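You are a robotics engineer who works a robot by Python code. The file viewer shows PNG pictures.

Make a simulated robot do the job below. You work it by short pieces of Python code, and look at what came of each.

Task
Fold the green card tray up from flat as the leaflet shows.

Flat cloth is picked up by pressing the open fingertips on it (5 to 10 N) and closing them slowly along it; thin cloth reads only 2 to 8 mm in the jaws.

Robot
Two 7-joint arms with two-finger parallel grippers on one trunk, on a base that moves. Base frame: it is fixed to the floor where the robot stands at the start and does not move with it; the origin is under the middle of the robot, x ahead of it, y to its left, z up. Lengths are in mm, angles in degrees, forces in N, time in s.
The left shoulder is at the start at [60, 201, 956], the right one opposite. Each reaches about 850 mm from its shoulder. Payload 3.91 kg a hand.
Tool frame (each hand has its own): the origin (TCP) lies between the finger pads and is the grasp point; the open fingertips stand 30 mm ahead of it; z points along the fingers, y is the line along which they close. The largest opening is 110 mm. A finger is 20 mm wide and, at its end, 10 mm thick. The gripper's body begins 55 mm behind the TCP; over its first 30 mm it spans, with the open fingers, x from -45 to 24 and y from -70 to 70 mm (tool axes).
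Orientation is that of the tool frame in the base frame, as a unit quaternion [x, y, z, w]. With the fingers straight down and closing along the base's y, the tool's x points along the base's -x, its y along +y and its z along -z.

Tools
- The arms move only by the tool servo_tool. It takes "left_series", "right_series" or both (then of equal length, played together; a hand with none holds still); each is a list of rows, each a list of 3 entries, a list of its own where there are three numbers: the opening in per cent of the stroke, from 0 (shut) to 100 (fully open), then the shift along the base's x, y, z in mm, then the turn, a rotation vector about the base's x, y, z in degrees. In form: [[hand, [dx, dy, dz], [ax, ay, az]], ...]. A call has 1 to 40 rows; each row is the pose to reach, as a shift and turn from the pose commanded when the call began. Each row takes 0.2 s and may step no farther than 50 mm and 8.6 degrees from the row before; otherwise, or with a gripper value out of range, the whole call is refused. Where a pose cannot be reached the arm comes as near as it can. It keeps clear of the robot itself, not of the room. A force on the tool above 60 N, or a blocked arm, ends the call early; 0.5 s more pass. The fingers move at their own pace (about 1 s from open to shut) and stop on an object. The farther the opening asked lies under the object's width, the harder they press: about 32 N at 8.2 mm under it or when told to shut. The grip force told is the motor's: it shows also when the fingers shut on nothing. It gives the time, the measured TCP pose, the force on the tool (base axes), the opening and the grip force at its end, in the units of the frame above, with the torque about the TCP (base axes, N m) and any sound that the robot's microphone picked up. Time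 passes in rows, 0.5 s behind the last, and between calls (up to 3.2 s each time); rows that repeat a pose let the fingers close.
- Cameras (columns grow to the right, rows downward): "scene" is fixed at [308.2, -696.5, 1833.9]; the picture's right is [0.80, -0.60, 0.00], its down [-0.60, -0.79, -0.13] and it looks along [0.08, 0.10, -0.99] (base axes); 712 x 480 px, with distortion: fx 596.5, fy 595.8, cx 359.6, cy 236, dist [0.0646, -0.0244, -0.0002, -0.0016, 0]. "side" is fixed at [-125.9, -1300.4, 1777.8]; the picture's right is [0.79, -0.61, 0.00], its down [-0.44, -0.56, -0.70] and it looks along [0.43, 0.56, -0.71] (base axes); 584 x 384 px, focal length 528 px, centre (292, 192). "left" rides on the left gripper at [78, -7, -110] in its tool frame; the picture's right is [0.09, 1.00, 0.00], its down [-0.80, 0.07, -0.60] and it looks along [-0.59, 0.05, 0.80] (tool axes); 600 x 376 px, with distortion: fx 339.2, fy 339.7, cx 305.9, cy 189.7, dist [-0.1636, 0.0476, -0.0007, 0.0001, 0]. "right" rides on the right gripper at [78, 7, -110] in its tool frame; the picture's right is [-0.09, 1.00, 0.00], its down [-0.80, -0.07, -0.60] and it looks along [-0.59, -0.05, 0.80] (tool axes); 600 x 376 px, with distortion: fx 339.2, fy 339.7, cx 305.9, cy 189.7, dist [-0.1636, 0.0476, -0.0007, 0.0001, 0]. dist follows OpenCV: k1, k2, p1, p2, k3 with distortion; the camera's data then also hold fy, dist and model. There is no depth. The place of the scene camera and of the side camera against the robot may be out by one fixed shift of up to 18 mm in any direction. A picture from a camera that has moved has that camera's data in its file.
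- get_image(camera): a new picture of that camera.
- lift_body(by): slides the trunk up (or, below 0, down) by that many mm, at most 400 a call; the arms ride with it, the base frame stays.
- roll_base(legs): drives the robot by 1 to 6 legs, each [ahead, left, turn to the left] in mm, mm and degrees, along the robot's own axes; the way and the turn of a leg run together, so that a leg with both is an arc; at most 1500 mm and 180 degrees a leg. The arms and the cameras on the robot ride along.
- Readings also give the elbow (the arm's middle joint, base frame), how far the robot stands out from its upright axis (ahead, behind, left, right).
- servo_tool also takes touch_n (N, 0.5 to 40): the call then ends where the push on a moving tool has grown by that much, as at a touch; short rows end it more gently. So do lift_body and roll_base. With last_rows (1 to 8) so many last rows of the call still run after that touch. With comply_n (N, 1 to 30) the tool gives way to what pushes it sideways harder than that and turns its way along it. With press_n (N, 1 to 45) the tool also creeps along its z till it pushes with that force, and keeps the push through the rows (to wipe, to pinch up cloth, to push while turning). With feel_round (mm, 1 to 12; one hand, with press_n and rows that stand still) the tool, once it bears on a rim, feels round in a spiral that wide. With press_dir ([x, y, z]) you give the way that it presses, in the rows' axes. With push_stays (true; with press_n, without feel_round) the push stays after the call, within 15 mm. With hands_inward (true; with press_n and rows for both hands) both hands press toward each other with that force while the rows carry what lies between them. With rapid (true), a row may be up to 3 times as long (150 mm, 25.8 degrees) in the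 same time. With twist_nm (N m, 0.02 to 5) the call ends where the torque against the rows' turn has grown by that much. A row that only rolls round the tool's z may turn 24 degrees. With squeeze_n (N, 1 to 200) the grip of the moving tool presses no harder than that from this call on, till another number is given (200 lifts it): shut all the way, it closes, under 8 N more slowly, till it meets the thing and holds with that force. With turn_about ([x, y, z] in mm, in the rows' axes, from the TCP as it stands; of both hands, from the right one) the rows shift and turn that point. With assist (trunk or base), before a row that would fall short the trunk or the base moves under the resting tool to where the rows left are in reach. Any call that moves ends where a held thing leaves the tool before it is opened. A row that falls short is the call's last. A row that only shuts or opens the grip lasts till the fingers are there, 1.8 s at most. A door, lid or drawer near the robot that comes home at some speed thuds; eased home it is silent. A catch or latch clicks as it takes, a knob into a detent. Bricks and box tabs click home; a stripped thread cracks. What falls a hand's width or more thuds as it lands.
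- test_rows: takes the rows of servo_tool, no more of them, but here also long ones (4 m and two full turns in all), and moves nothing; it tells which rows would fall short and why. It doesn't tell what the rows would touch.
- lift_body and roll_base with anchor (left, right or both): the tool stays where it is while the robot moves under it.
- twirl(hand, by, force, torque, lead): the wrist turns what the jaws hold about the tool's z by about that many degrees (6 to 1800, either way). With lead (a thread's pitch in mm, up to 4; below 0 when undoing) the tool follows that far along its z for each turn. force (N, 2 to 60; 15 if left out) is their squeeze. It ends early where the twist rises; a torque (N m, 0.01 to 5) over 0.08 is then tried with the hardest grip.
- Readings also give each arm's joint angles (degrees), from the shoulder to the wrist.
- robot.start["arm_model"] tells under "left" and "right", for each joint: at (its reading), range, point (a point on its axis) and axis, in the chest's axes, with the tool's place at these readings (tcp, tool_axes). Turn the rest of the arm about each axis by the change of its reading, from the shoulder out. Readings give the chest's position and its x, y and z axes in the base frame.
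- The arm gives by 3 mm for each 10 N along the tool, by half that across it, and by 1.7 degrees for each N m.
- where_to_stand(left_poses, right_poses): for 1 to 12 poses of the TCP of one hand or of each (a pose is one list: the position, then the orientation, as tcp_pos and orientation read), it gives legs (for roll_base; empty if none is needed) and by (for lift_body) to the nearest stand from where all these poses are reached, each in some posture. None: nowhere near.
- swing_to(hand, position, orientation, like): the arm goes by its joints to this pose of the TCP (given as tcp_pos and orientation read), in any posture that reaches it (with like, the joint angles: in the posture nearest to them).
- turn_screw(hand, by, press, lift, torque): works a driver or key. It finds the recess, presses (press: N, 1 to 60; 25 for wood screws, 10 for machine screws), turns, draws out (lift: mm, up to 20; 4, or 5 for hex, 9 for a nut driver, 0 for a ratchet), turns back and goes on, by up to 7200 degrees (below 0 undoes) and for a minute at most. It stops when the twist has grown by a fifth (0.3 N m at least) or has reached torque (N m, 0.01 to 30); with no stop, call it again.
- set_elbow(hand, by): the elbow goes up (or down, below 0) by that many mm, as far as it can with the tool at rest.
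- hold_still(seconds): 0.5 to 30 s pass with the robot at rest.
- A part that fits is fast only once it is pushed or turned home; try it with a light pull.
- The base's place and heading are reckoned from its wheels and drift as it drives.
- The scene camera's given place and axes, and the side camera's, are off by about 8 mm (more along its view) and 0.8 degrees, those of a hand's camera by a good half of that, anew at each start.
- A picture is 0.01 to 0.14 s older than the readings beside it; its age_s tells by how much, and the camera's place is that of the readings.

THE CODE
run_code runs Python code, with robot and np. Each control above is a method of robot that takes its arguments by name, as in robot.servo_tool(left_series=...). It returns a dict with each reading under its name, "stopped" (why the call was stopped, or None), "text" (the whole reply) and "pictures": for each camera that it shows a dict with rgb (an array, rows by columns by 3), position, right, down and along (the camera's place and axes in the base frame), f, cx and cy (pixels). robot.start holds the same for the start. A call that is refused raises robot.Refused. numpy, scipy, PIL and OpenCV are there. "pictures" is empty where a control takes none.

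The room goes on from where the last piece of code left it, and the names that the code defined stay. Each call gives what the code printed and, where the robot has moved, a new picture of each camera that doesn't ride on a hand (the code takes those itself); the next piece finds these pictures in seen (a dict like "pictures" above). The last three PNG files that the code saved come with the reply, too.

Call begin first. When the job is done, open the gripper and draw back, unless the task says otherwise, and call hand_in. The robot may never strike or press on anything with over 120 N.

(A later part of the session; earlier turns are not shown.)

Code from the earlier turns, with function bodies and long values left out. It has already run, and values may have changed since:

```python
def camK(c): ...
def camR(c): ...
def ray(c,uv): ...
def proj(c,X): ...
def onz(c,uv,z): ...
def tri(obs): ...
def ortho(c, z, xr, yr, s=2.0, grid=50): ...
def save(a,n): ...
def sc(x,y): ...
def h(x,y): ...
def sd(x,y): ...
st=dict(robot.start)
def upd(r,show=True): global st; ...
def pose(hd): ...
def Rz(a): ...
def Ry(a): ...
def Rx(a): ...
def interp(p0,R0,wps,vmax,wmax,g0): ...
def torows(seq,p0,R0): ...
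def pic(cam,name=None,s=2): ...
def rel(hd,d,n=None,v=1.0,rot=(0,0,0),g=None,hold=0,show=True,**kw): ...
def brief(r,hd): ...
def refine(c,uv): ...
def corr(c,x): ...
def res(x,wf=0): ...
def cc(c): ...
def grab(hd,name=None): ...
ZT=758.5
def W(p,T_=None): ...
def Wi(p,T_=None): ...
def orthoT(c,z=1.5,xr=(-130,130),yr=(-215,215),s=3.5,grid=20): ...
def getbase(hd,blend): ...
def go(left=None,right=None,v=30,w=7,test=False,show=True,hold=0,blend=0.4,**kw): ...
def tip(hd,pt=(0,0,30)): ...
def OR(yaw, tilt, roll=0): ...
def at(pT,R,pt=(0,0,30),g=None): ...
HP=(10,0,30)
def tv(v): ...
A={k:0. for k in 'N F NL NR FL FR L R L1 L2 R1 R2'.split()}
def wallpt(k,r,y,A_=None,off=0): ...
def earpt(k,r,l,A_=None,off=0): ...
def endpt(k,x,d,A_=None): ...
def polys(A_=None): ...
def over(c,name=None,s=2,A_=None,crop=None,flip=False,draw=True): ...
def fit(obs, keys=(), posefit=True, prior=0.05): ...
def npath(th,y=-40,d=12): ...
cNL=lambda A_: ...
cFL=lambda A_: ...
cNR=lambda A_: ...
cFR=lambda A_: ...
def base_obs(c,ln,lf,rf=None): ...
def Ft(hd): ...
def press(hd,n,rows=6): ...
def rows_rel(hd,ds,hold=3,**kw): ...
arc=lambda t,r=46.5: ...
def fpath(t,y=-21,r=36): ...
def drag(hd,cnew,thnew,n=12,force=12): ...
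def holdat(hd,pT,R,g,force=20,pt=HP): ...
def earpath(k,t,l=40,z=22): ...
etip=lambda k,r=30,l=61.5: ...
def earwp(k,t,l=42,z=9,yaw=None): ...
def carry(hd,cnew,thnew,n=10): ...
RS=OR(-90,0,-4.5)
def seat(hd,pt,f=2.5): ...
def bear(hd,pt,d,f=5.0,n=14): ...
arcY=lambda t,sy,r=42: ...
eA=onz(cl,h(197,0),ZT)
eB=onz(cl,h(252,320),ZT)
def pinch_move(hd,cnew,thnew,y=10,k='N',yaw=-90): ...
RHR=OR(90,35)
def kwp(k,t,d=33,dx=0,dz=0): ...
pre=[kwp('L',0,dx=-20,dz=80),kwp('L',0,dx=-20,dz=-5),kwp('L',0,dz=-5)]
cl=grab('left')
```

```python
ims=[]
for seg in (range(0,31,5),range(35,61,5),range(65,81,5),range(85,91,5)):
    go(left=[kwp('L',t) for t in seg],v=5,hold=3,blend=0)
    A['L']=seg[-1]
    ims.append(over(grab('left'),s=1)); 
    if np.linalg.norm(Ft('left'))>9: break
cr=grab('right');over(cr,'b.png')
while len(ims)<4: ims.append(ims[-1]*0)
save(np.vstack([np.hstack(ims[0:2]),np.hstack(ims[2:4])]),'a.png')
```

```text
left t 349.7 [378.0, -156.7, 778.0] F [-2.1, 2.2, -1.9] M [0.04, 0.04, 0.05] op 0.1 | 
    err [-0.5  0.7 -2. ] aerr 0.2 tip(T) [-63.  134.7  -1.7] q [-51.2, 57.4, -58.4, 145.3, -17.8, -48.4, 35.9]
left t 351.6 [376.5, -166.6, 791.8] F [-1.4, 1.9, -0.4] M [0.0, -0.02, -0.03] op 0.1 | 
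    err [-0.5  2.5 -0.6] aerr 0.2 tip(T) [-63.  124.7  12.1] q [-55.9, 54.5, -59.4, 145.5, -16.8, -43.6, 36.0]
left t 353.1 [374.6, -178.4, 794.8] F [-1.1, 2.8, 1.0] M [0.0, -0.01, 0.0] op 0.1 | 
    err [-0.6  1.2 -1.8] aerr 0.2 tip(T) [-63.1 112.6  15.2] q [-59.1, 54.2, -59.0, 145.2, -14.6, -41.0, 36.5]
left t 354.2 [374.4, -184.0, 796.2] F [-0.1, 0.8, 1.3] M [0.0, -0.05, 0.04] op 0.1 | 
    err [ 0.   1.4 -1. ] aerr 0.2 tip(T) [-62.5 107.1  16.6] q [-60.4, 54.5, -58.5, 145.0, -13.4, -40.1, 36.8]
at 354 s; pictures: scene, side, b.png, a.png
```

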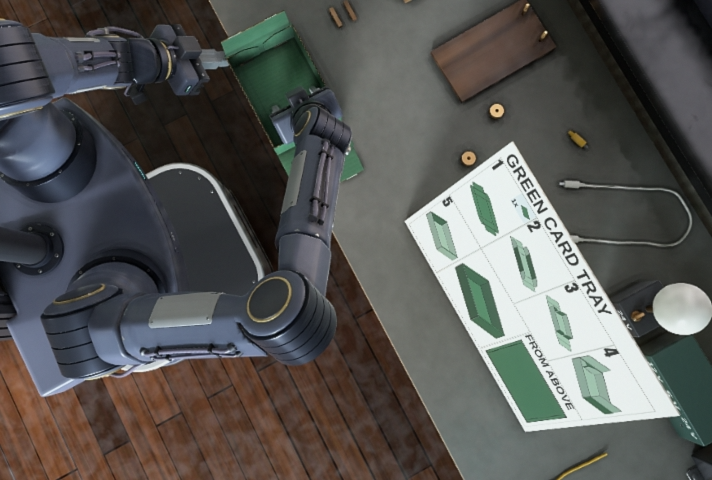

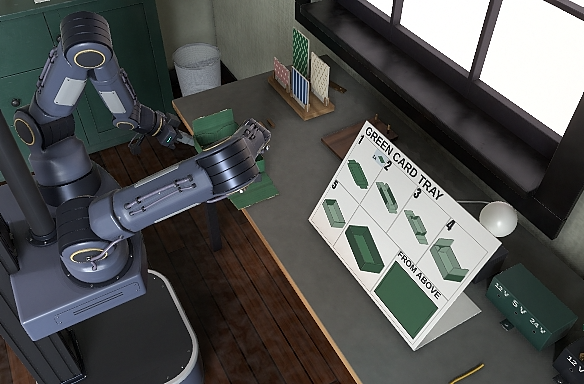

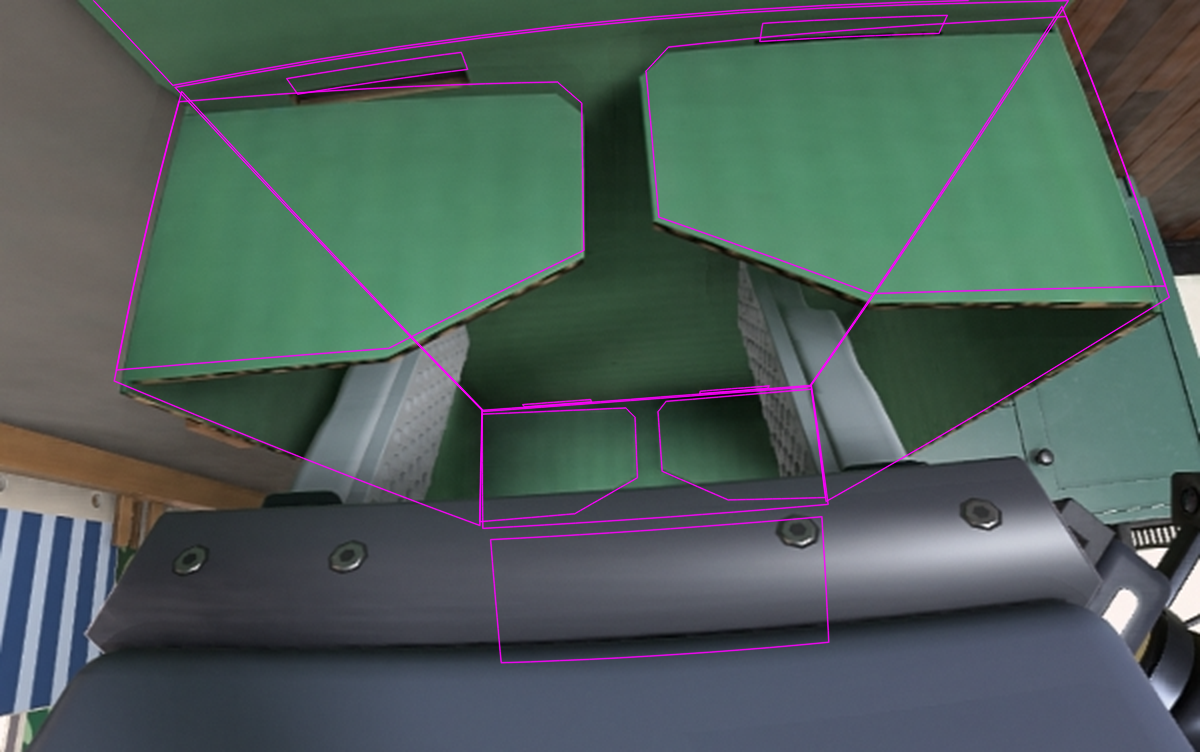

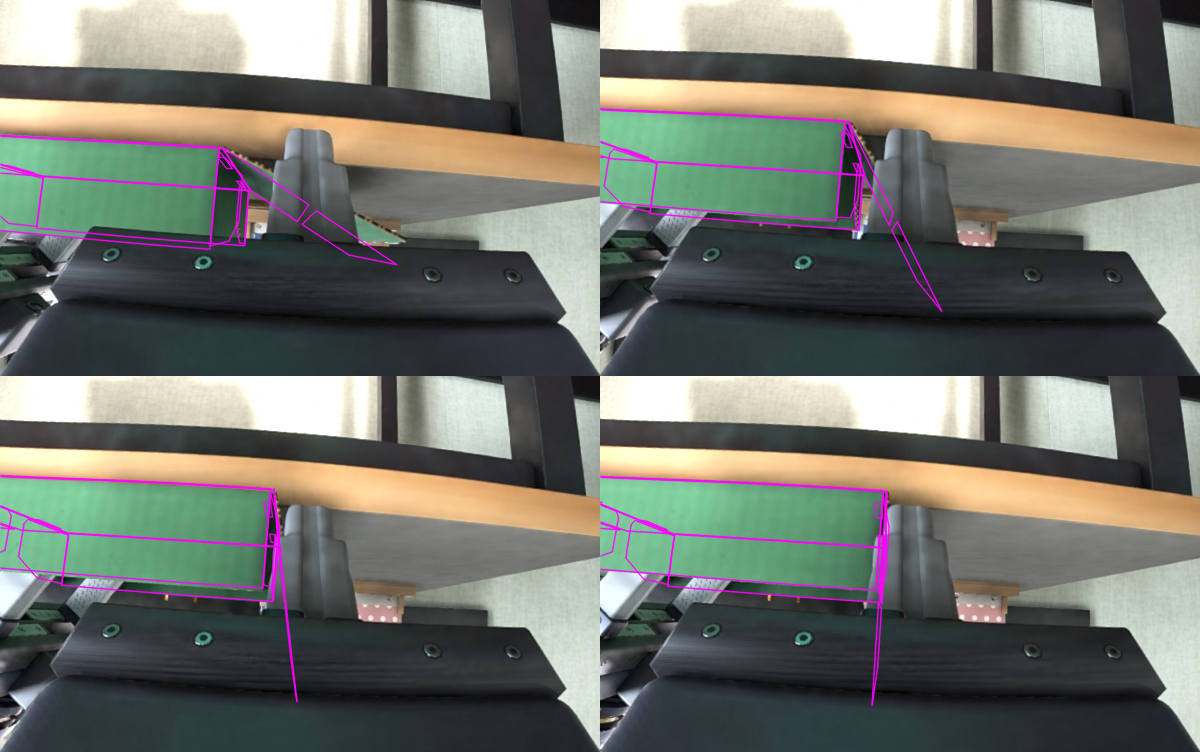

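```python
go(left=[kwp('L',94)],v=1,hold=4,blend=0)
go(left=[kwp('L',t) for t in range(85,35,-10)],v=8,hold=1,blend=0,show=False)
go(left=[kwp('L',45,dx=-22)],v=10,hold=1,show=False)
go(left=[at([-95,130,90],OR(-10,30),g=100)],hold=3)
cl=grab('left');A['L']=57;over(cl,'a.png')
```

```text
left t 355.7 [373.4, -186.3, 794.7] F [0.6, 4.4, -0.2] M [0.08, -0.01, 0.1] op 0.1 | 
    err [-0.6  1.3 -2.5] aerr 0.4 tip(T) [-63.1 104.8  15.1] q [-60.9, 54.8, -58.4, 144.9, -12.6, -39.6, 36.9]
left t 359.6 [351.6, -156.0, 875.6] F [-0.1, -0.9, -0.2] M [0.0, 0.01, 0.0] op 109.9 | 
    err [-0.7 -1.2  1.1] aerr 0.2 tip(T) [-95.8 128.8  91.1] q [-67.0, 7.1, -62.3, 138.5, -44.0, 13.3, 31.6]
at 360 s; pictures: scene, side, a.png
```

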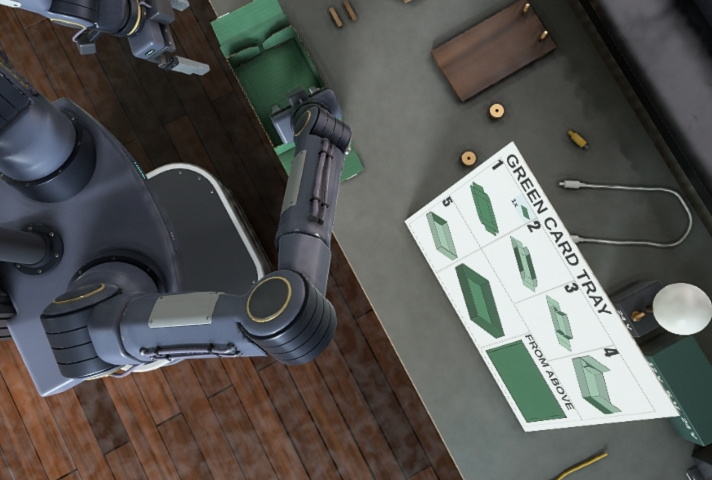

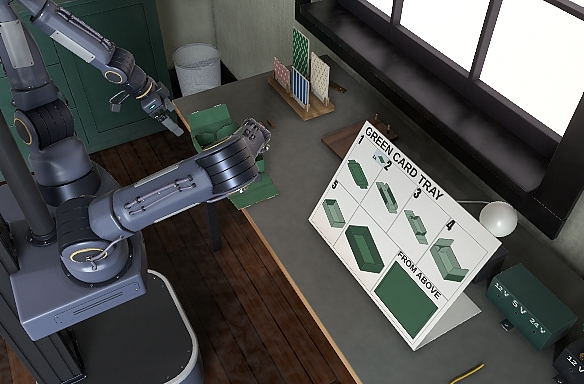

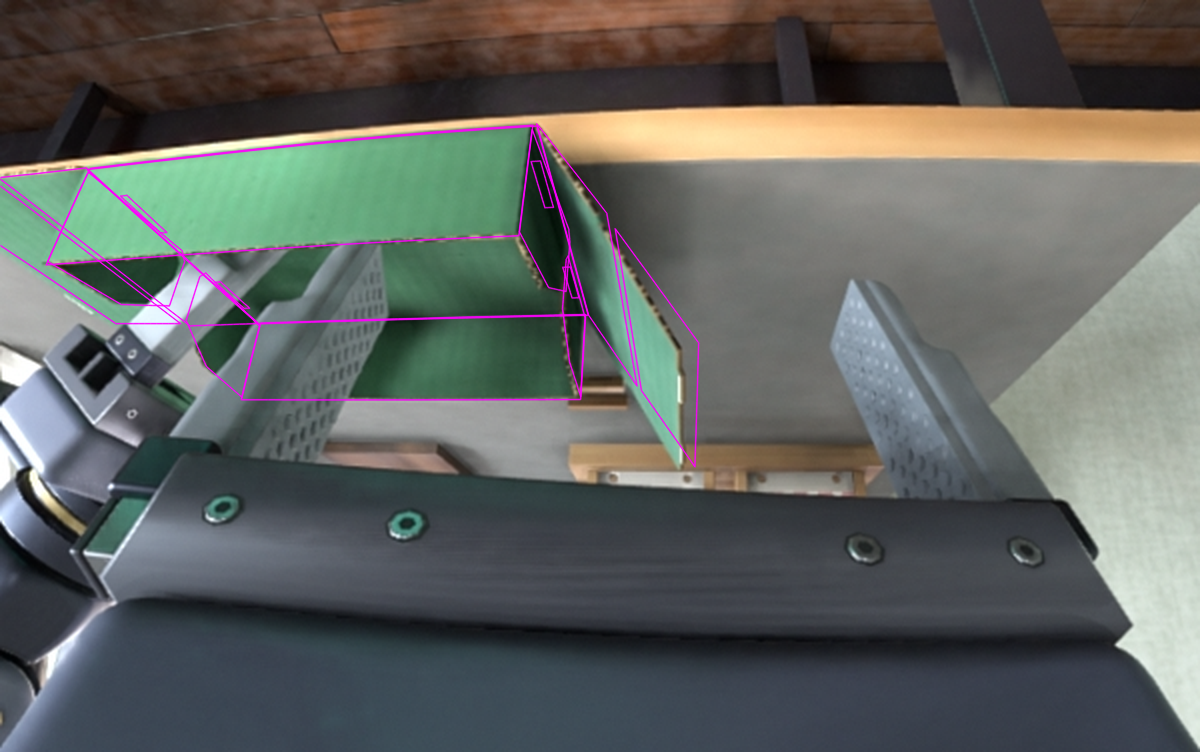

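```python
fit([(cl,(537,125),(-66.5,95,1)),(cl,(519,236),cNL),(cl,(580,398),cFL),(cl,(48,263),cNR),(cl,(679,349),lambda A_:endpt('L',-60.5,98,A_)),(cl,(683,464),lambda A_:endpt('L',60.5,98,A_)),(cl,(541,288),etip('NL'))],['L','N','F','NL'],prior=0.01)
rel('right',[0,0,14],v=8,show=False)
pre=[kwp('R',0,dx=-20,dz=80),kwp('R',0,dx=-20,dz=-5),kwp('R',0,dz=-5)]
wpr=[at([8,-60,90],RHR,HP,60),at([-40,-140,120],OR(45,25),g=0),pre[0]]
go(right=wpr+pre[1:]+[kwp('R',t) for t in range(0,91,10)],test=True)
RHL=OR(-90,8)
wpl=[at([-80,100,150],OR(-30,15),g=60),at([8,42,130],RHL,HP,60),at([8,42,25],RHL,HP,60)]
go(left=wpl,test=True)
```

```text
shift [-0.6 -0.2] dth 0.04 {'L': np.float64(60.1), 'N': np.float64(92.0), 'F': np.float64(88.8), 'NL': np.float64(95.9)} res [-0.9 -1.5 -0.5  0.1 -0.3  0.1 -0.6  1.2  1.3  0.6  0.5  3.8 -0.   0. ]
T {'c': array([ 440.6, -302.6,  758.5]), 'th': np.float64(-8.572796905472396)}
TEST every row is in reach
TEST every row is in reach
at 360 s; pictures: scene, side
```

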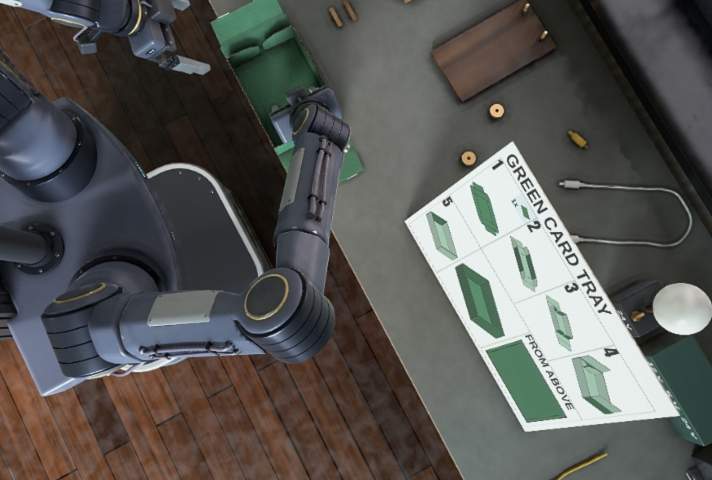

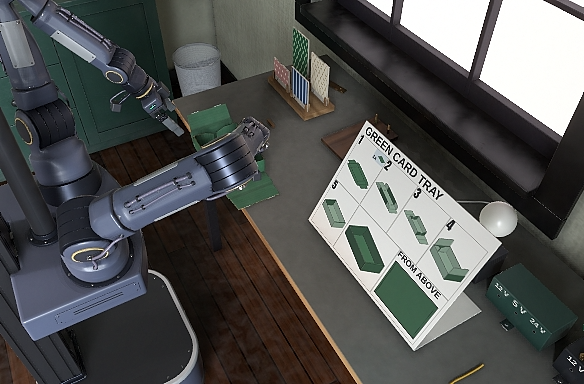

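```python
go(right=wpr,hold=1)
go(left=wpl[:2],hold=2)
go(left=wpl[2:],v=20,hold=2)
cr=grab('right');over(cr,'a.png')
cl=grab('left');over(cl,'b.png')
```

```text
right t 365.4 [317.1, -422.9, 841.5] F [0.4, 0.4, 0.6] M [0.02, -0.03, 0.01] op 0.0 | 
    err [-0.4  0.6 -1.9] aerr 0.3 tip(T) [ -83.  -137.3   61.8] q [-38.0, 28.6, -2.3, 142.6, -118.1, 42.8, 143.0]
left t 369.2 [453.5, -268.9, 922.1] F [-0.1, 0.4, -0.3] M [-0.02, -0.02, 0.02] op 66.3 | 
    err [-0.3 -1.   2.5] aerr 0.2 tip(T) [  7.8  31.1 133.9] q [-33.4, 33.4, -22.9, 88.5, 0.6, 63.0, -76.8]
left t 370.9 [454.5, -268.8, 811.8] F [0.0, -0.2, 1.1] M [-0.01, -0.01, 0.01] op 66.3 | 
    err [ 0.7 -0.8 -2.8] aerr 0.1 tip(T) [ 8.7 31.4 23.6] q [-27.8, 43.3, -21.2, 94.7, 3.4, 46.5, -81.0]
at 371 s; pictures: scene, side, a.png, b.png
```

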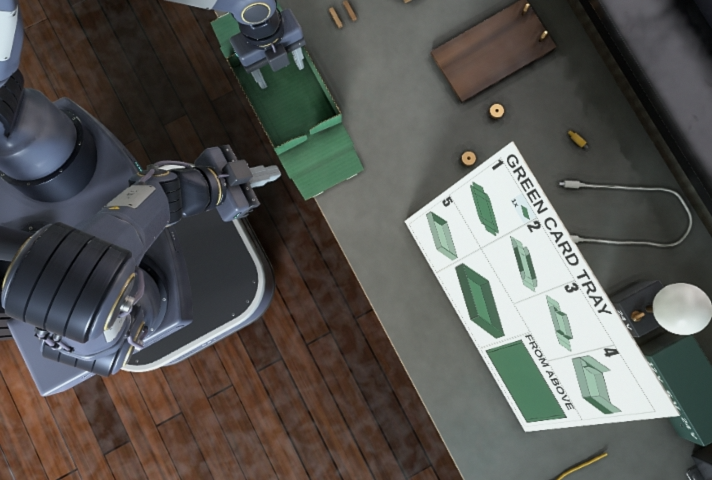

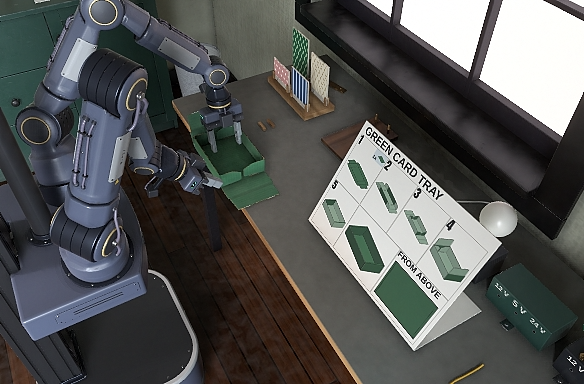

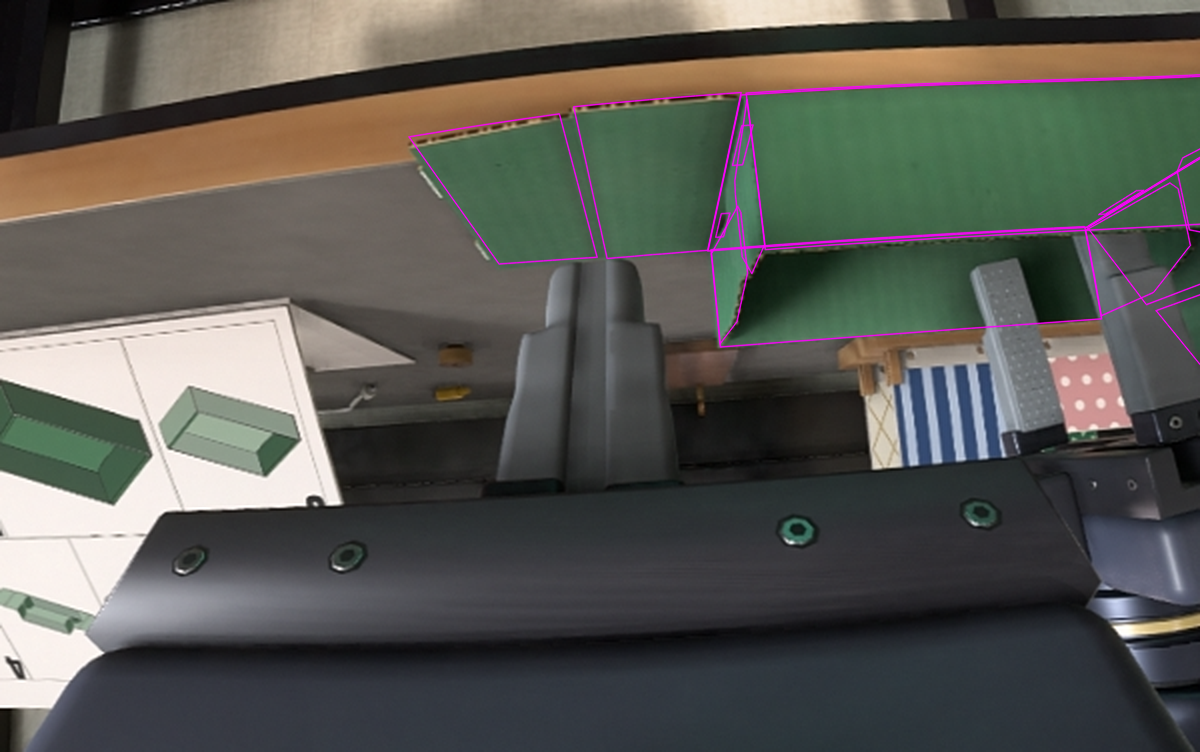

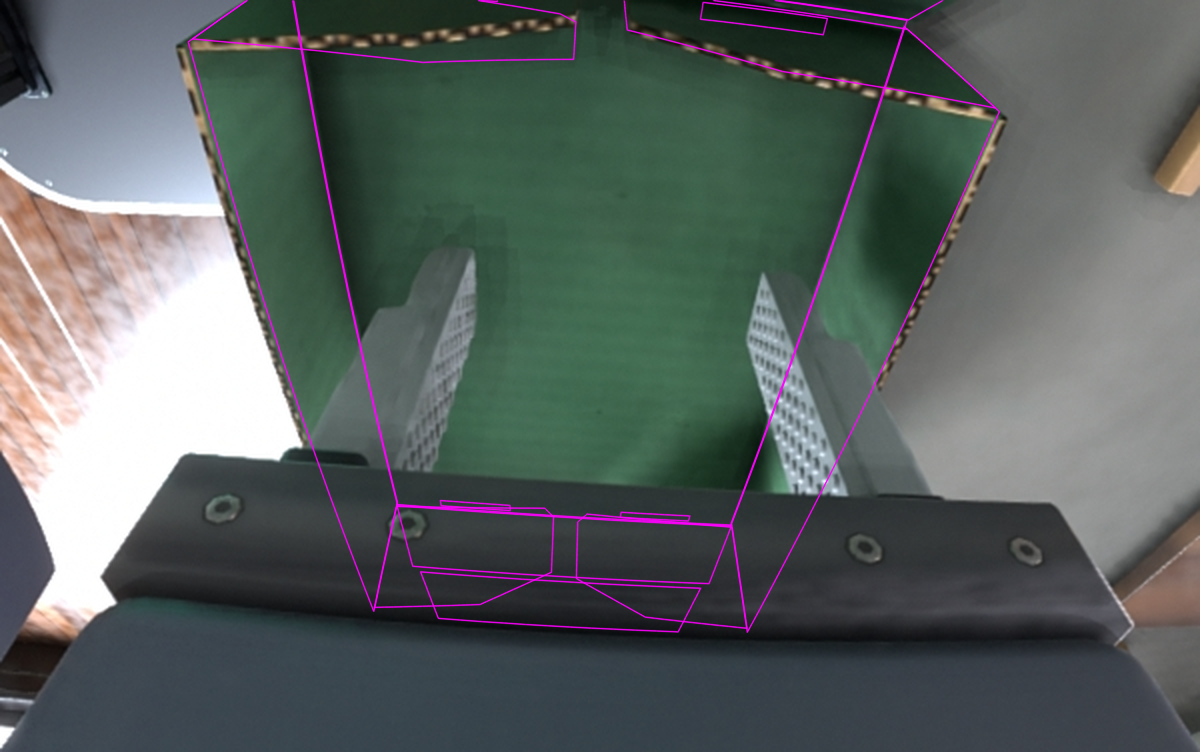

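```python
A['NL']=88
holdat('left',[8,42],RHL,60,28)
go(right=pre[1:],v=15,hold=2)
ims=[]
for seg in (range(0,31,5),range(35,61,5),range(65,81,5),range(85,91,5)):
    go(right=[kwp('R',t) for t in seg],v=5,hold=3,blend=0)
    A['R']=seg[-1]
    ims.append(over(grab('right'),s=1,draw=False)); 
    if np.linalg.norm(Ft('right'))>9: break
while len(ims)<4: ims.append(ims[-1]*0)
save(np.vstack([np.hstack(ims[0:2]),np.hstack(ims[2:4])]),'a.png')
```

```text
left t 374.7 [455.2, -267.7, 792.4] F [-3.3, 2.1, 27.6] M [0.2, 0.22, -0.02] op 66.3 | 
   tip [ 9.2 42.5  2.8]
right t 377.4 [337.0, -426.0, 756.2] F [-0.9, 0.2, 0.9] M [-0.02, -0.02, 0.02] op 0.0 | 
    err [-0.2  0.5 -2.2] aerr 0.2 tip(T) [ -62.9 -137.5  -23.5] q [-21.7, 50.2, 4.6, 138.5, -138.4, 57.1, 156.7]
right t 379.5 [337.8, -422.2, 780.1] F [-1.2, -1.9, -0.4] M [0.0, 0.01, -0.02] op 0.0 | 
    err [0.  0.3 0.1] aerr 0.2 tip(T) [ -62.6 -133.7    0.4] q [-23.8, 45.0, 5.7, 138.8, -132.7, 53.9, 152.5]
right t 381.4 [339.2, -409.7, 792.7] F [-0.4, -0.5, -1.8] M [-0.02, 0.05, -0.03] op 0.0 | 
    err [-0.5  1.1  0.3] aerr 0.3 tip(T) [ -63.1 -121.    13. ] q [-26.2, 42.9, 6.9, 137.8, -127.4, 52.3, 149.3]
right t 382.9 [341.5, -399.4, 796.0] F [0.3, -0.6, 0.7] M [0.0, 0.0, -0.02] op 0.0 | 
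    err [ 0.3  1.  -0.6] aerr 0.2 tip(T) [ -62.3 -110.4   16.3] q [-27.9, 43.1, 7.7, 136.7, -124.4, 52.5, 148.2]
right t 384.0 [341.4, -395.0, 796.9] F [-1.2, -1.9, 0.9] M [-0.03, 0.02, -0.04] op 0.0 | 
    err [-0.5 -0.4 -0.3] aerr 0.3 tip(T) [ -63.1 -106.2   17.2] q [-28.5, 43.5, 8.0, 136.1, -123.4, 52.5, 147.7]
at 384 s; pictures: scene, side, a.png
```

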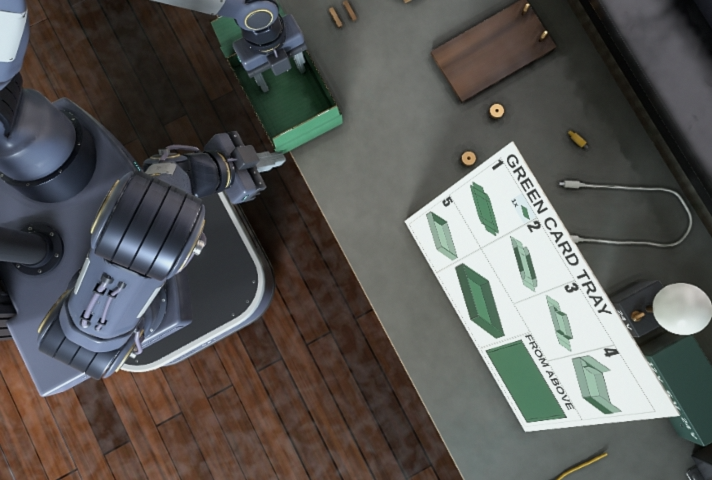

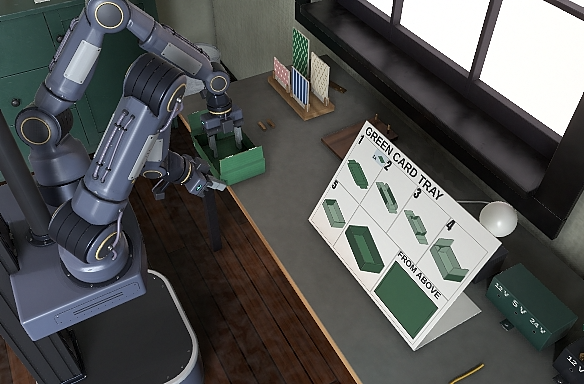

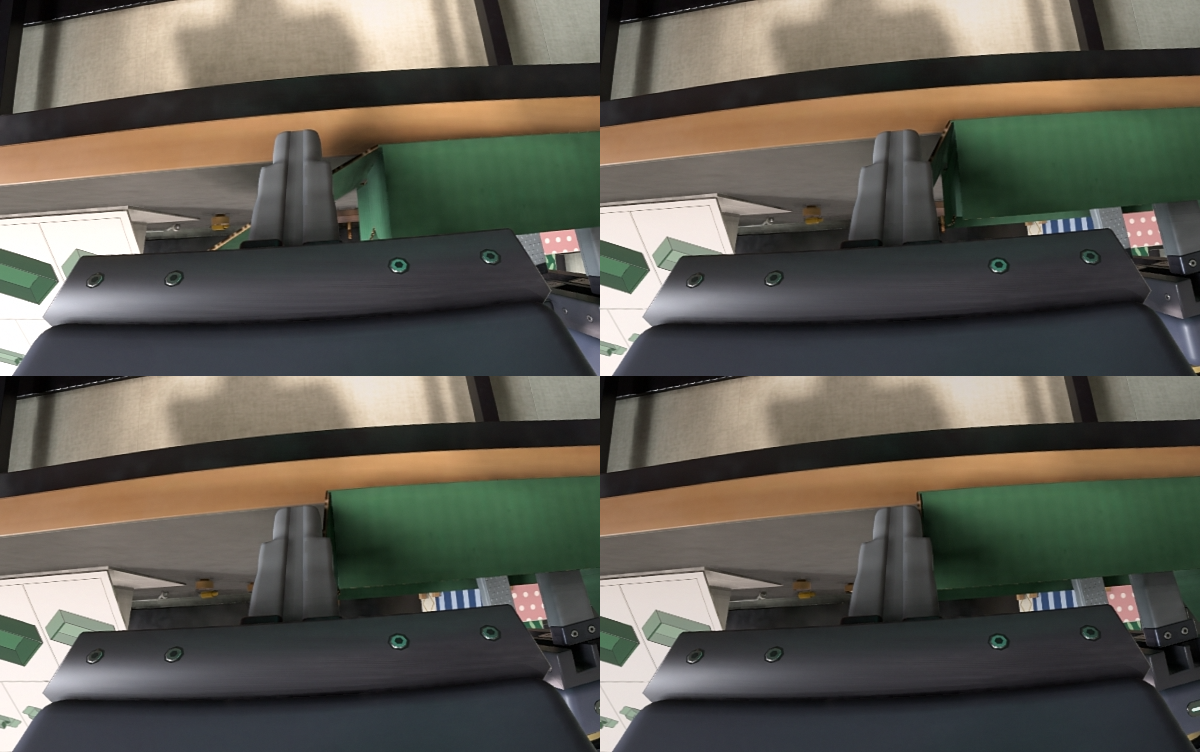

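```python
go(right=[kwp('R',94)],v=1,hold=3,blend=0)
go(right=[kwp('R',t) for t in range(85,35,-10)],v=8,hold=1,blend=0,show=False)
go(right=[kwp('R',45,dx=-22)],v=10,hold=1,show=False)
go(right=[at([-95,-115,90],OR(0,28),g=100)],hold=3)
rel('left',[0,0,10],v=8,show=False)
holdat('left',[8,55],RHL,60,28)
cr=grab('right');A['R']=60;over(cr,'a.png')
cl=grab('left');over(cl,'b.png')
```

```text
right t 385.3 [342.4, -393.0, 796.7] F [-5.1, -5.6, 1.8] M [-0.1, 0.03, -0.09] op 0.0 | 
    err [ 0.2 -0.6 -0.5] aerr 0.5 tip(T) [ -62.5 -104.2   16.9] q [-28.7, 43.6, 8.0, 135.8, -122.7, 52.5, 147.3]
right t 389.2 [315.2, -397.8, 876.9] F [-0.6, -0.2, 0.5] M [-0.02, -0.01, 0.0] op 109.9 | 
    err [-0.7  2.2  1.9] aerr 0.4 tip(T) [ -95.7 -112.8   91.9] q [-28.6, 21.0, 11.3, 129.8, -67.9, 39.6, 92.8]
left t 394.0 [456.5, -254.6, 793.5] F [-5.1, 1.3, 25.7] M [0.16, 0.14, 0.01] op 66.3 | 
   tip [ 8.6 55.6  3.9]
at 394 s; pictures: scene, side, a.png, b.png
```

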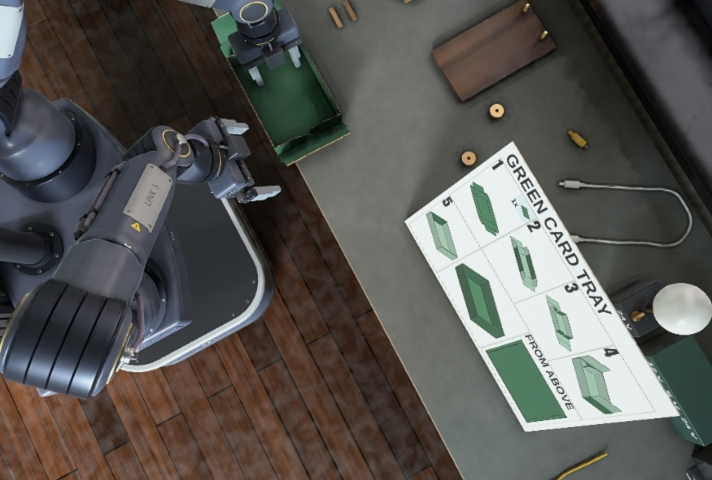

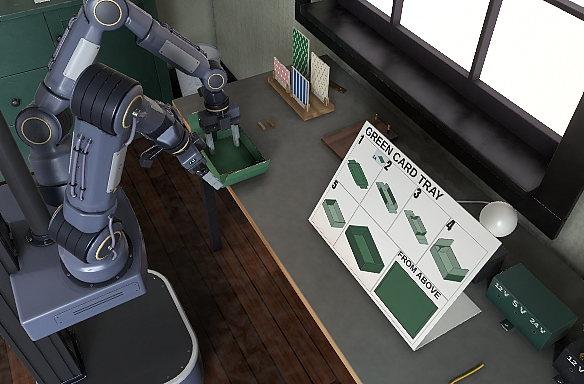

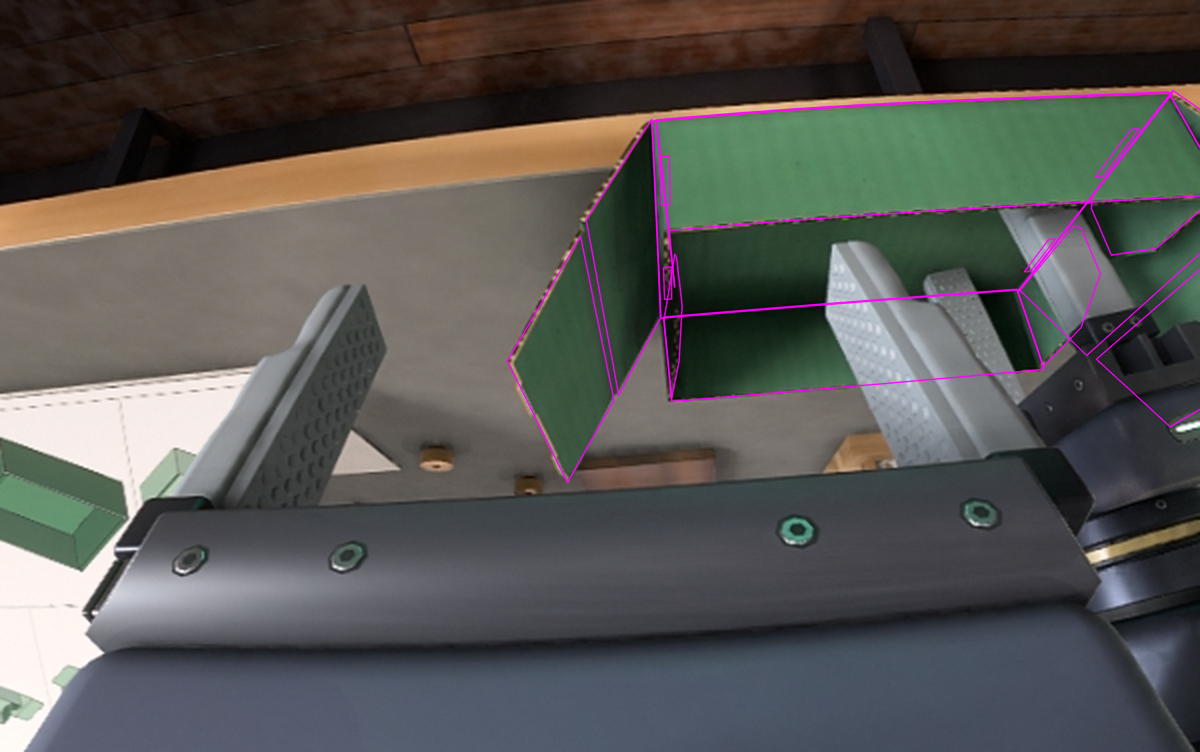

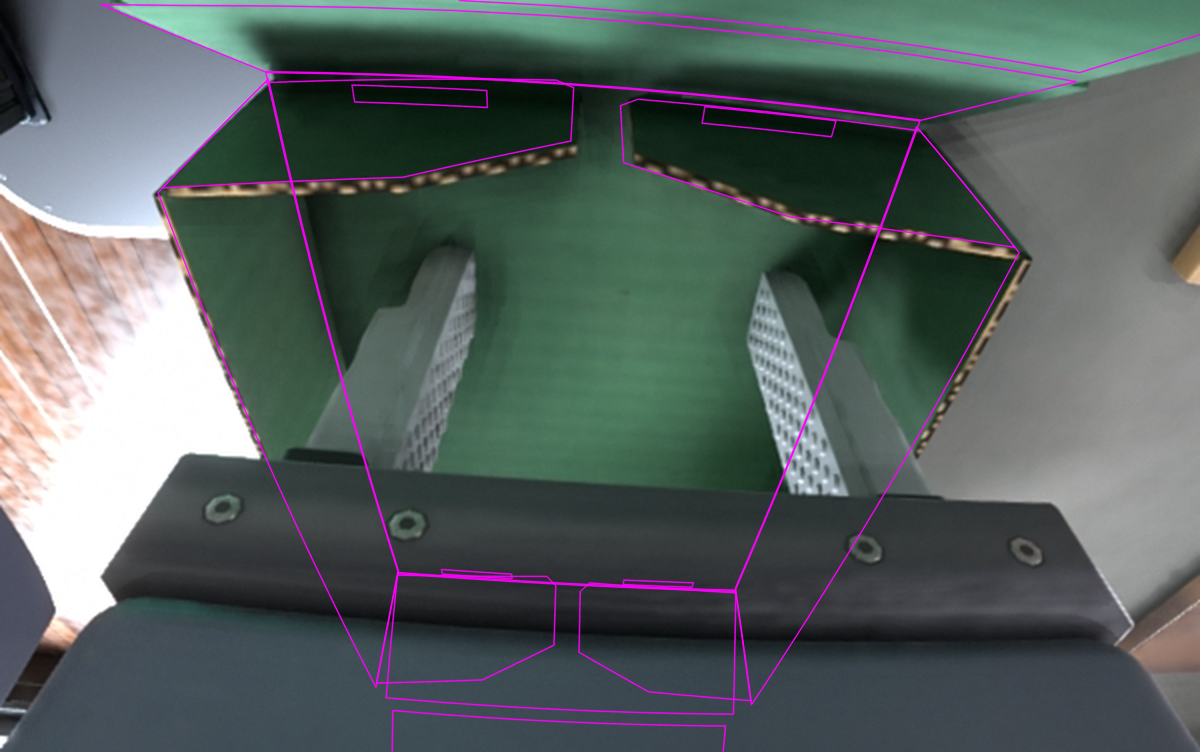

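```python
def Ppath(phi):
    a=np.radians(phi); h2=np.array([0,48.5])+4.5*np.array([np.sin(a/2),np.cos(a/2)])
    d=np.array([np.sin(a),np.cos(a)]); n=np.array([-np.cos(a),np.sin(a)])
    if phi<=90:
        r=np.interp(phi,[0,90],[32,39]); return h2+r*d+3.75*n-[7,3]
    r=np.interp(phi,[90,130,180],[32,35,37]); return h2+r*d+0.75*n
def rwp(k,sz,op,lean,x=0):
    sy=1 if k=='L' else -1
    R=OR(0,0,-sy*lean)
    return at([x,sy*(95-sz[0]),sz[1]+1.7],R,(0,-sy*op/2,30),op/1.1)
def rphi(k,phi,op=None):
    P_=Ppath(phi); lean=np.interp(phi,[100,160],[8,0])
    if op is None: op=42
    return rwp(k,P_,op,lean)
for ph in range(0,181,15): print(ph,Ppath(ph))
k='R'
app=[rwp(k,[-75,125],42,8),rwp(k,[-72,72],42,8)]
pa=[rwp(k,[-55,73],42,8),rwp(k,[-35,78],42,8),rwp(k,[-18,81],42,8)]
go(right=[at([-90,-170,130],OR(0,10),g=38)]+app+pa+[rphi(k,p) for p in range(0,121,10)]+[rphi(k,150,24),rphi(k,180,6)],test=True)
```

```text
0 [-10.8  82. ]
15 [-1.5 83. ]
30 [ 8.1 81.5]
45 [17.2 77.4]
60 [25.1 71. ]
75 [31.3 62.5]
90 [35.2 52.4]
105 [35.8 43.4]
120 [33.9 34.3]
135 [29.6 25.9]
150 [22.9 19. ]
165 [14.6 14.1]
180 [ 5.3 11.5]
TEST every row is in reach
at 394 s; pictures: scene, side
```

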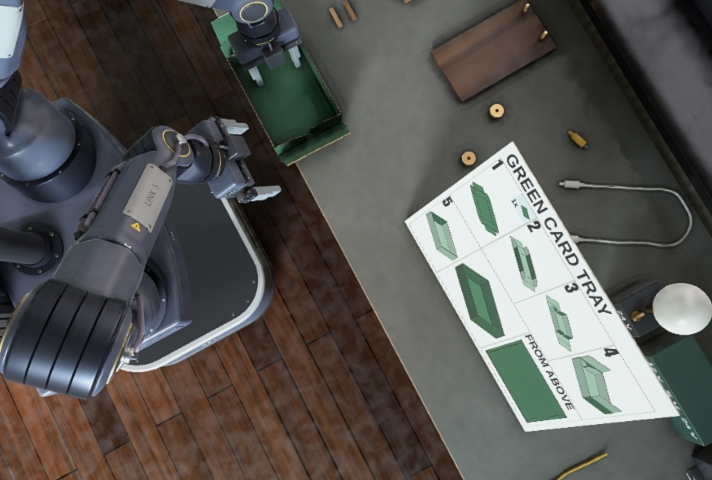

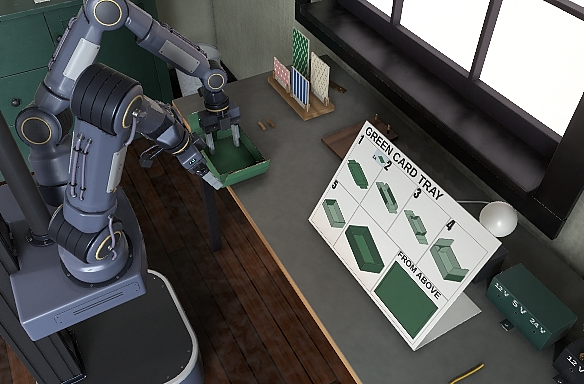

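```python
def sheet(ims,name):
    ims=list(ims)
    if len(ims)%2: ims.append(ims[-1]*0)
    save(np.vstack([np.hstack(ims[i:i+2]) for i in range(0,len(ims),2)]),name)
go(right=[at([-95,-170,135],OR(0,10),g=38)]+app[:1],hold=1,show=False)
go(right=app[1:],v=15,hold=2)
ims=[over(grab('right'),s=1,draw=False,flip=True)]
for seg,phi in ((pa+[rphi(k,0)],0),([rphi(k,p) for p in range(10,41,10)],40),([rphi(k,p) for p in range(50,71,10)],70),([rphi(k,p) for p in range(80,91,5)],90)):
    go(right=seg,v=4,hold=3,blend=0); A['R']=90;A['R1']=A['R2']=phi/2
    c=grab('right'); ims.append(over(c,s=1,draw=False,flip=True))
    if np.linalg.norm(Ft('right'))>12: break
sheet(ims,'a.png'); over(c,'b.png')
```

```text
right t 397.2 [411.2, -491.4, 859.4] F [-0.6, -0.1, -0.4] M [-0.01, -0.01, 0.01] op 42.0 | 
    err [-0.9  0.9  0.4] aerr 0.2 tip(T) [  -0.8 -186.9   71.2] q [-0.4, 33.2, 12.7, 96.4, -23.1, 55.5, 25.5]
right t 401.5 [421.5, -432.7, 869.8] F [-0.6, 0.3, -0.2] M [-0.02, 0.0, 0.02] op 42.0 | 
    err [ 0.5 -0.8  0.8] aerr 0.3 tip(T) [   0.6 -127.4   81.6] q [-8.2, 36.3, 13.1, 93.7, -23.2, 56.9, 33.2]
right t 403.8 [425.7, -407.5, 867.1] F [0.2, -0.6, 1.6] M [0.02, -0.04, -0.06] op 42.0 | 
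    err [ 0.9 -0.2  1.1] aerr 0.2 tip(T) [   1.  -101.8   78.9] q [-11.1, 38.6, 12.9, 92.3, -23.4, 56.4, 36.1]
right t 405.7 [428.6, -391.3, 854.2] F [-1.0, 0.3, 1.2] M [0.01, 0.03, 0.04] op 42.0 | 
    err [1.4 1.  1.7] aerr 0.1 tip(T) [  1.4 -85.4  66. ] q [-12.7, 41.1, 12.5, 92.0, -24.0, 54.7, 38.0]
right t 407.2 [426.4, -385.4, 839.9] F [-0.5, -0.8, 1.4] M [0.02, 0.0, -0.02] op 42.0 | 
    err [-1.7  0.8  0.5] aerr 0.1 tip(T) [ -1.6 -79.9  51.7] q [-13.3, 42.7, 11.9, 92.4, -24.5, 52.8, 38.9]
at 407 s; pictures: scene, side, a.png, b.png
```

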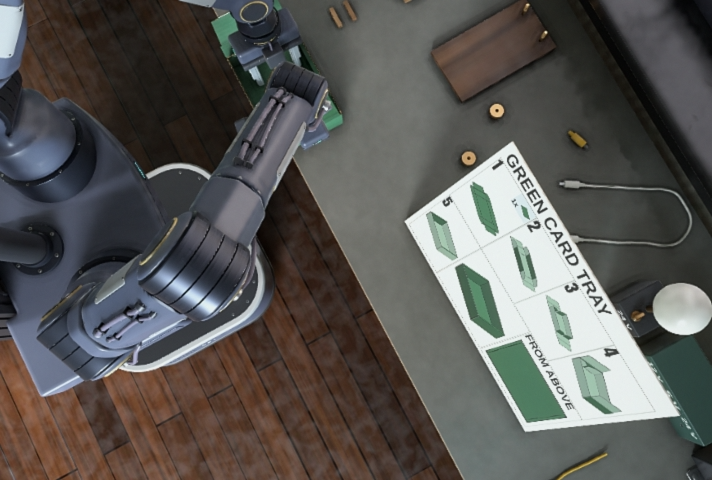

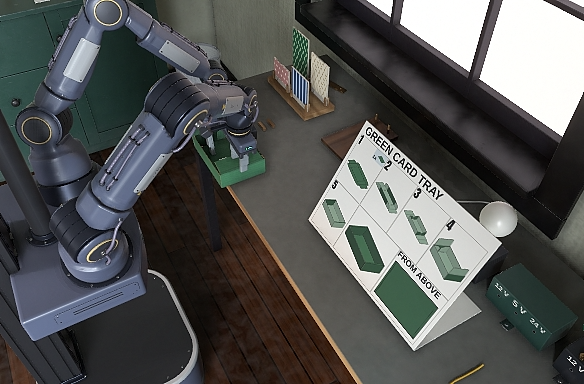

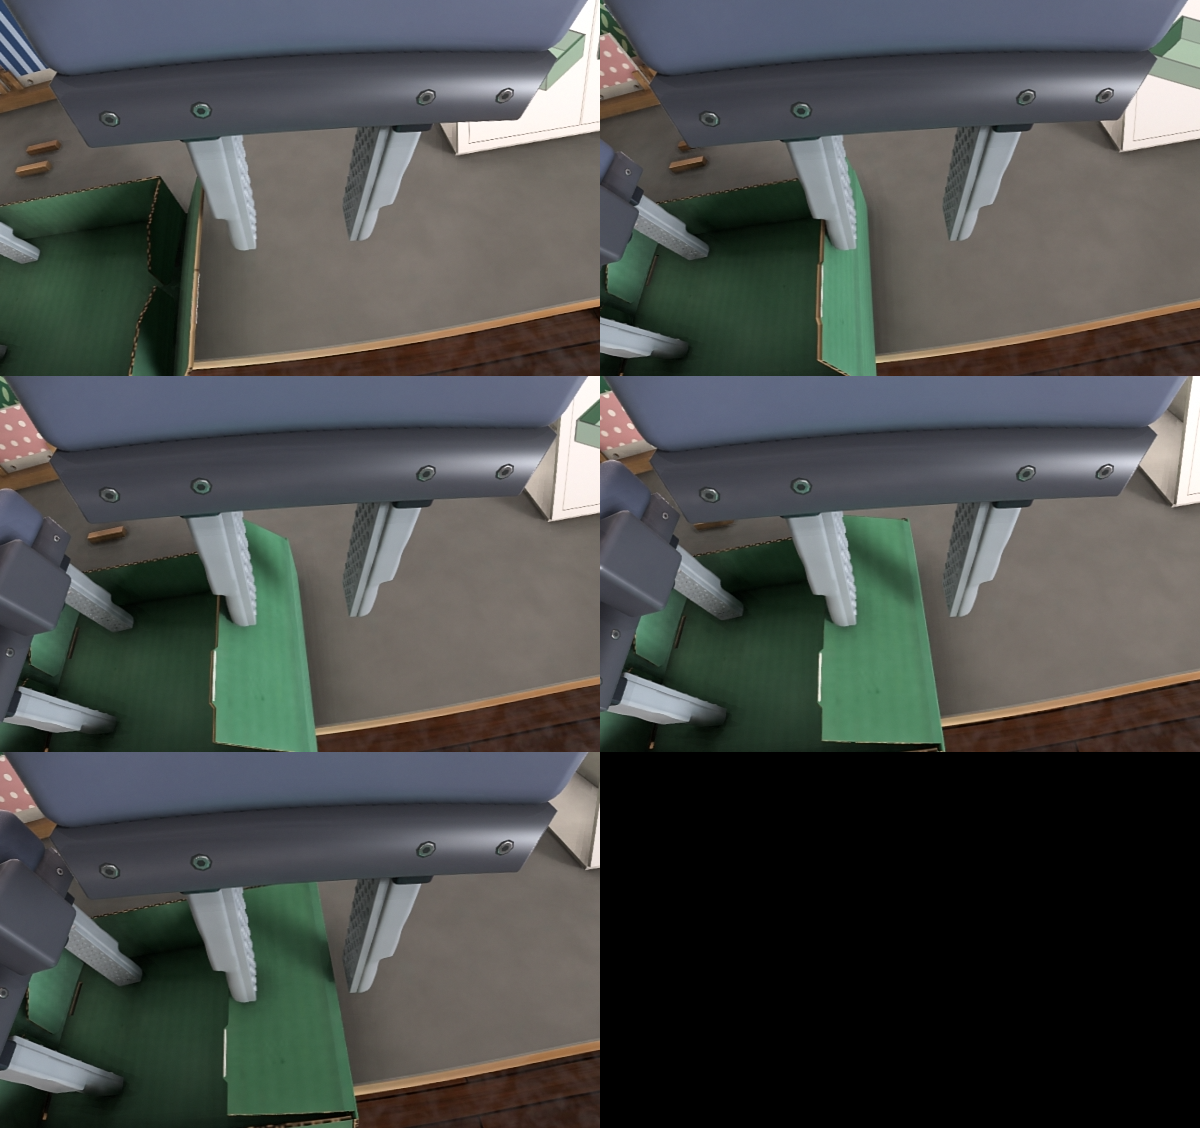

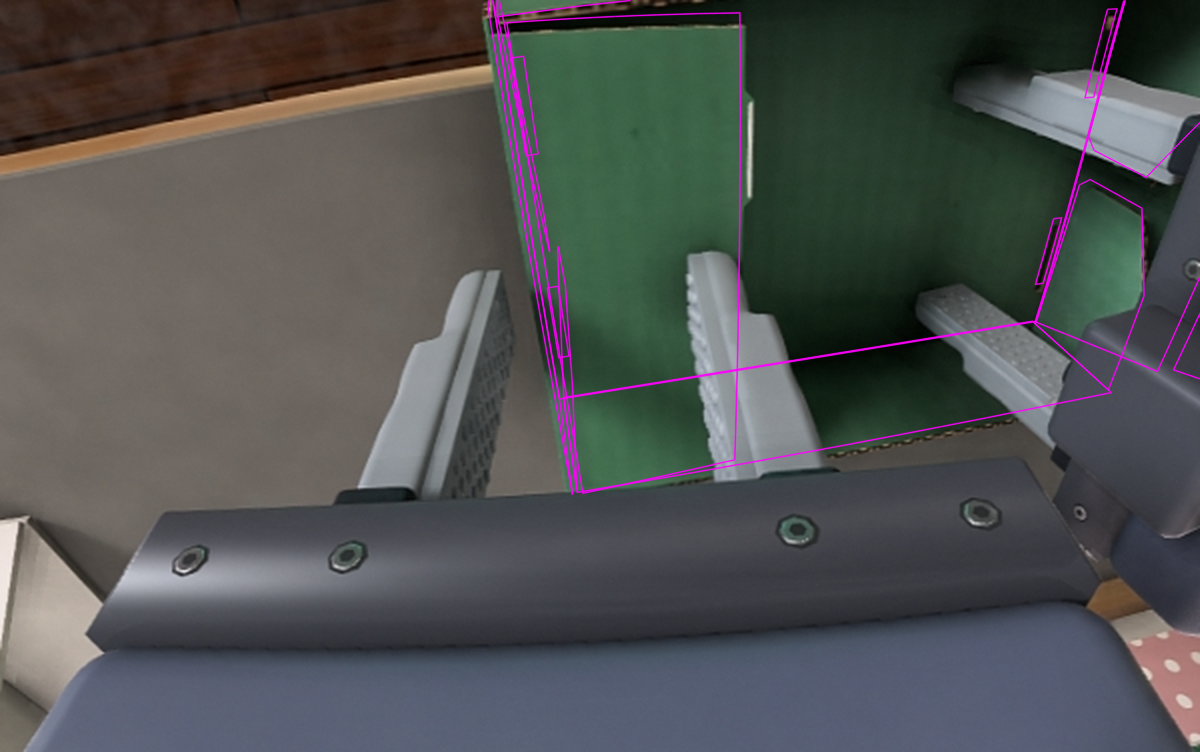

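```python
ims=[]
def rstep(hd,k,phis,op,**kw):
    r=go(**{hd:[rphi(k,p,op) for p in phis]},v=6,hold=3,blend=0,**kw)
    A[k]=90;A[k+'1']=A[k+'2']=phis[-1]/2
    c=grab(hd); ims.append(over(c,s=1,draw=False,flip=True)); print('    grip',st[hd+'_grip_force'],'phi',phis[-1]); return c
for phis,op in (([95,100,105,110],42),([115,120,125],38),([132,138],31.5),([145,150],25.5)):
    c=rstep('right',k,phis,op)
    if np.linalg.norm(Ft('right'))>10: break
sheet(ims,'a.png'); over(c,'b.png')
```

```text
right t 408.7 [425.7, -385.5, 828.1] F [0.2, 0.6, 1.2] M [0.03, -0.02, 0.02] op 42.3 | 
    err [-2.4 -0.3  0.2] aerr 0.1 tip(T) [ -2.3 -80.7  39.8] q [-14.0, 44.0, 10.9, 92.5, -25.5, 52.0, 39.9]
    grip 0.3 phi 110
right t 410.0 [427.7, -385.6, 820.8] F [-0.6, 0.6, 0.5] M [0.06, 0.03, 0.02] op 38.4 | 
    err [-0.4 -0.4  0.9] aerr 0.3 tip(T) [ -0.5 -81.7  32.4] q [-15.5, 45.5, 9.6, 91.6, -26.8, 52.8, 41.2]
    grip 0.0 phi 125
right t 411.1 [428.8, -384.7, 812.8] F [-0.1, 1.8, 0.2] M [0.03, -0.02, 0.0] op 31.7 | 
    err [ 0.6  0.9 -0.9] aerr 0.1 tip(T) [  0.5 -81.4  24.3] q [-16.7, 46.7, 8.5, 91.2, -27.9, 52.9, 42.4]
    grip 0.8 phi 138
right t 412.5 [428.6, -385.7, 809.9] F [-0.9, -1.0, 1.4] M [0.0, 0.01, -0.02] op 26.0 | 
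    err [0.5 1.6 1. ] aerr 0.4 tip(T) [  0.7 -83.4  21.4] q [-16.9, 47.3, 8.7, 91.2, -30.1, 53.6, 44.4]
    grip 1.2 phi 150
at 412 s; pictures: scene, side, a.png, b.png
```

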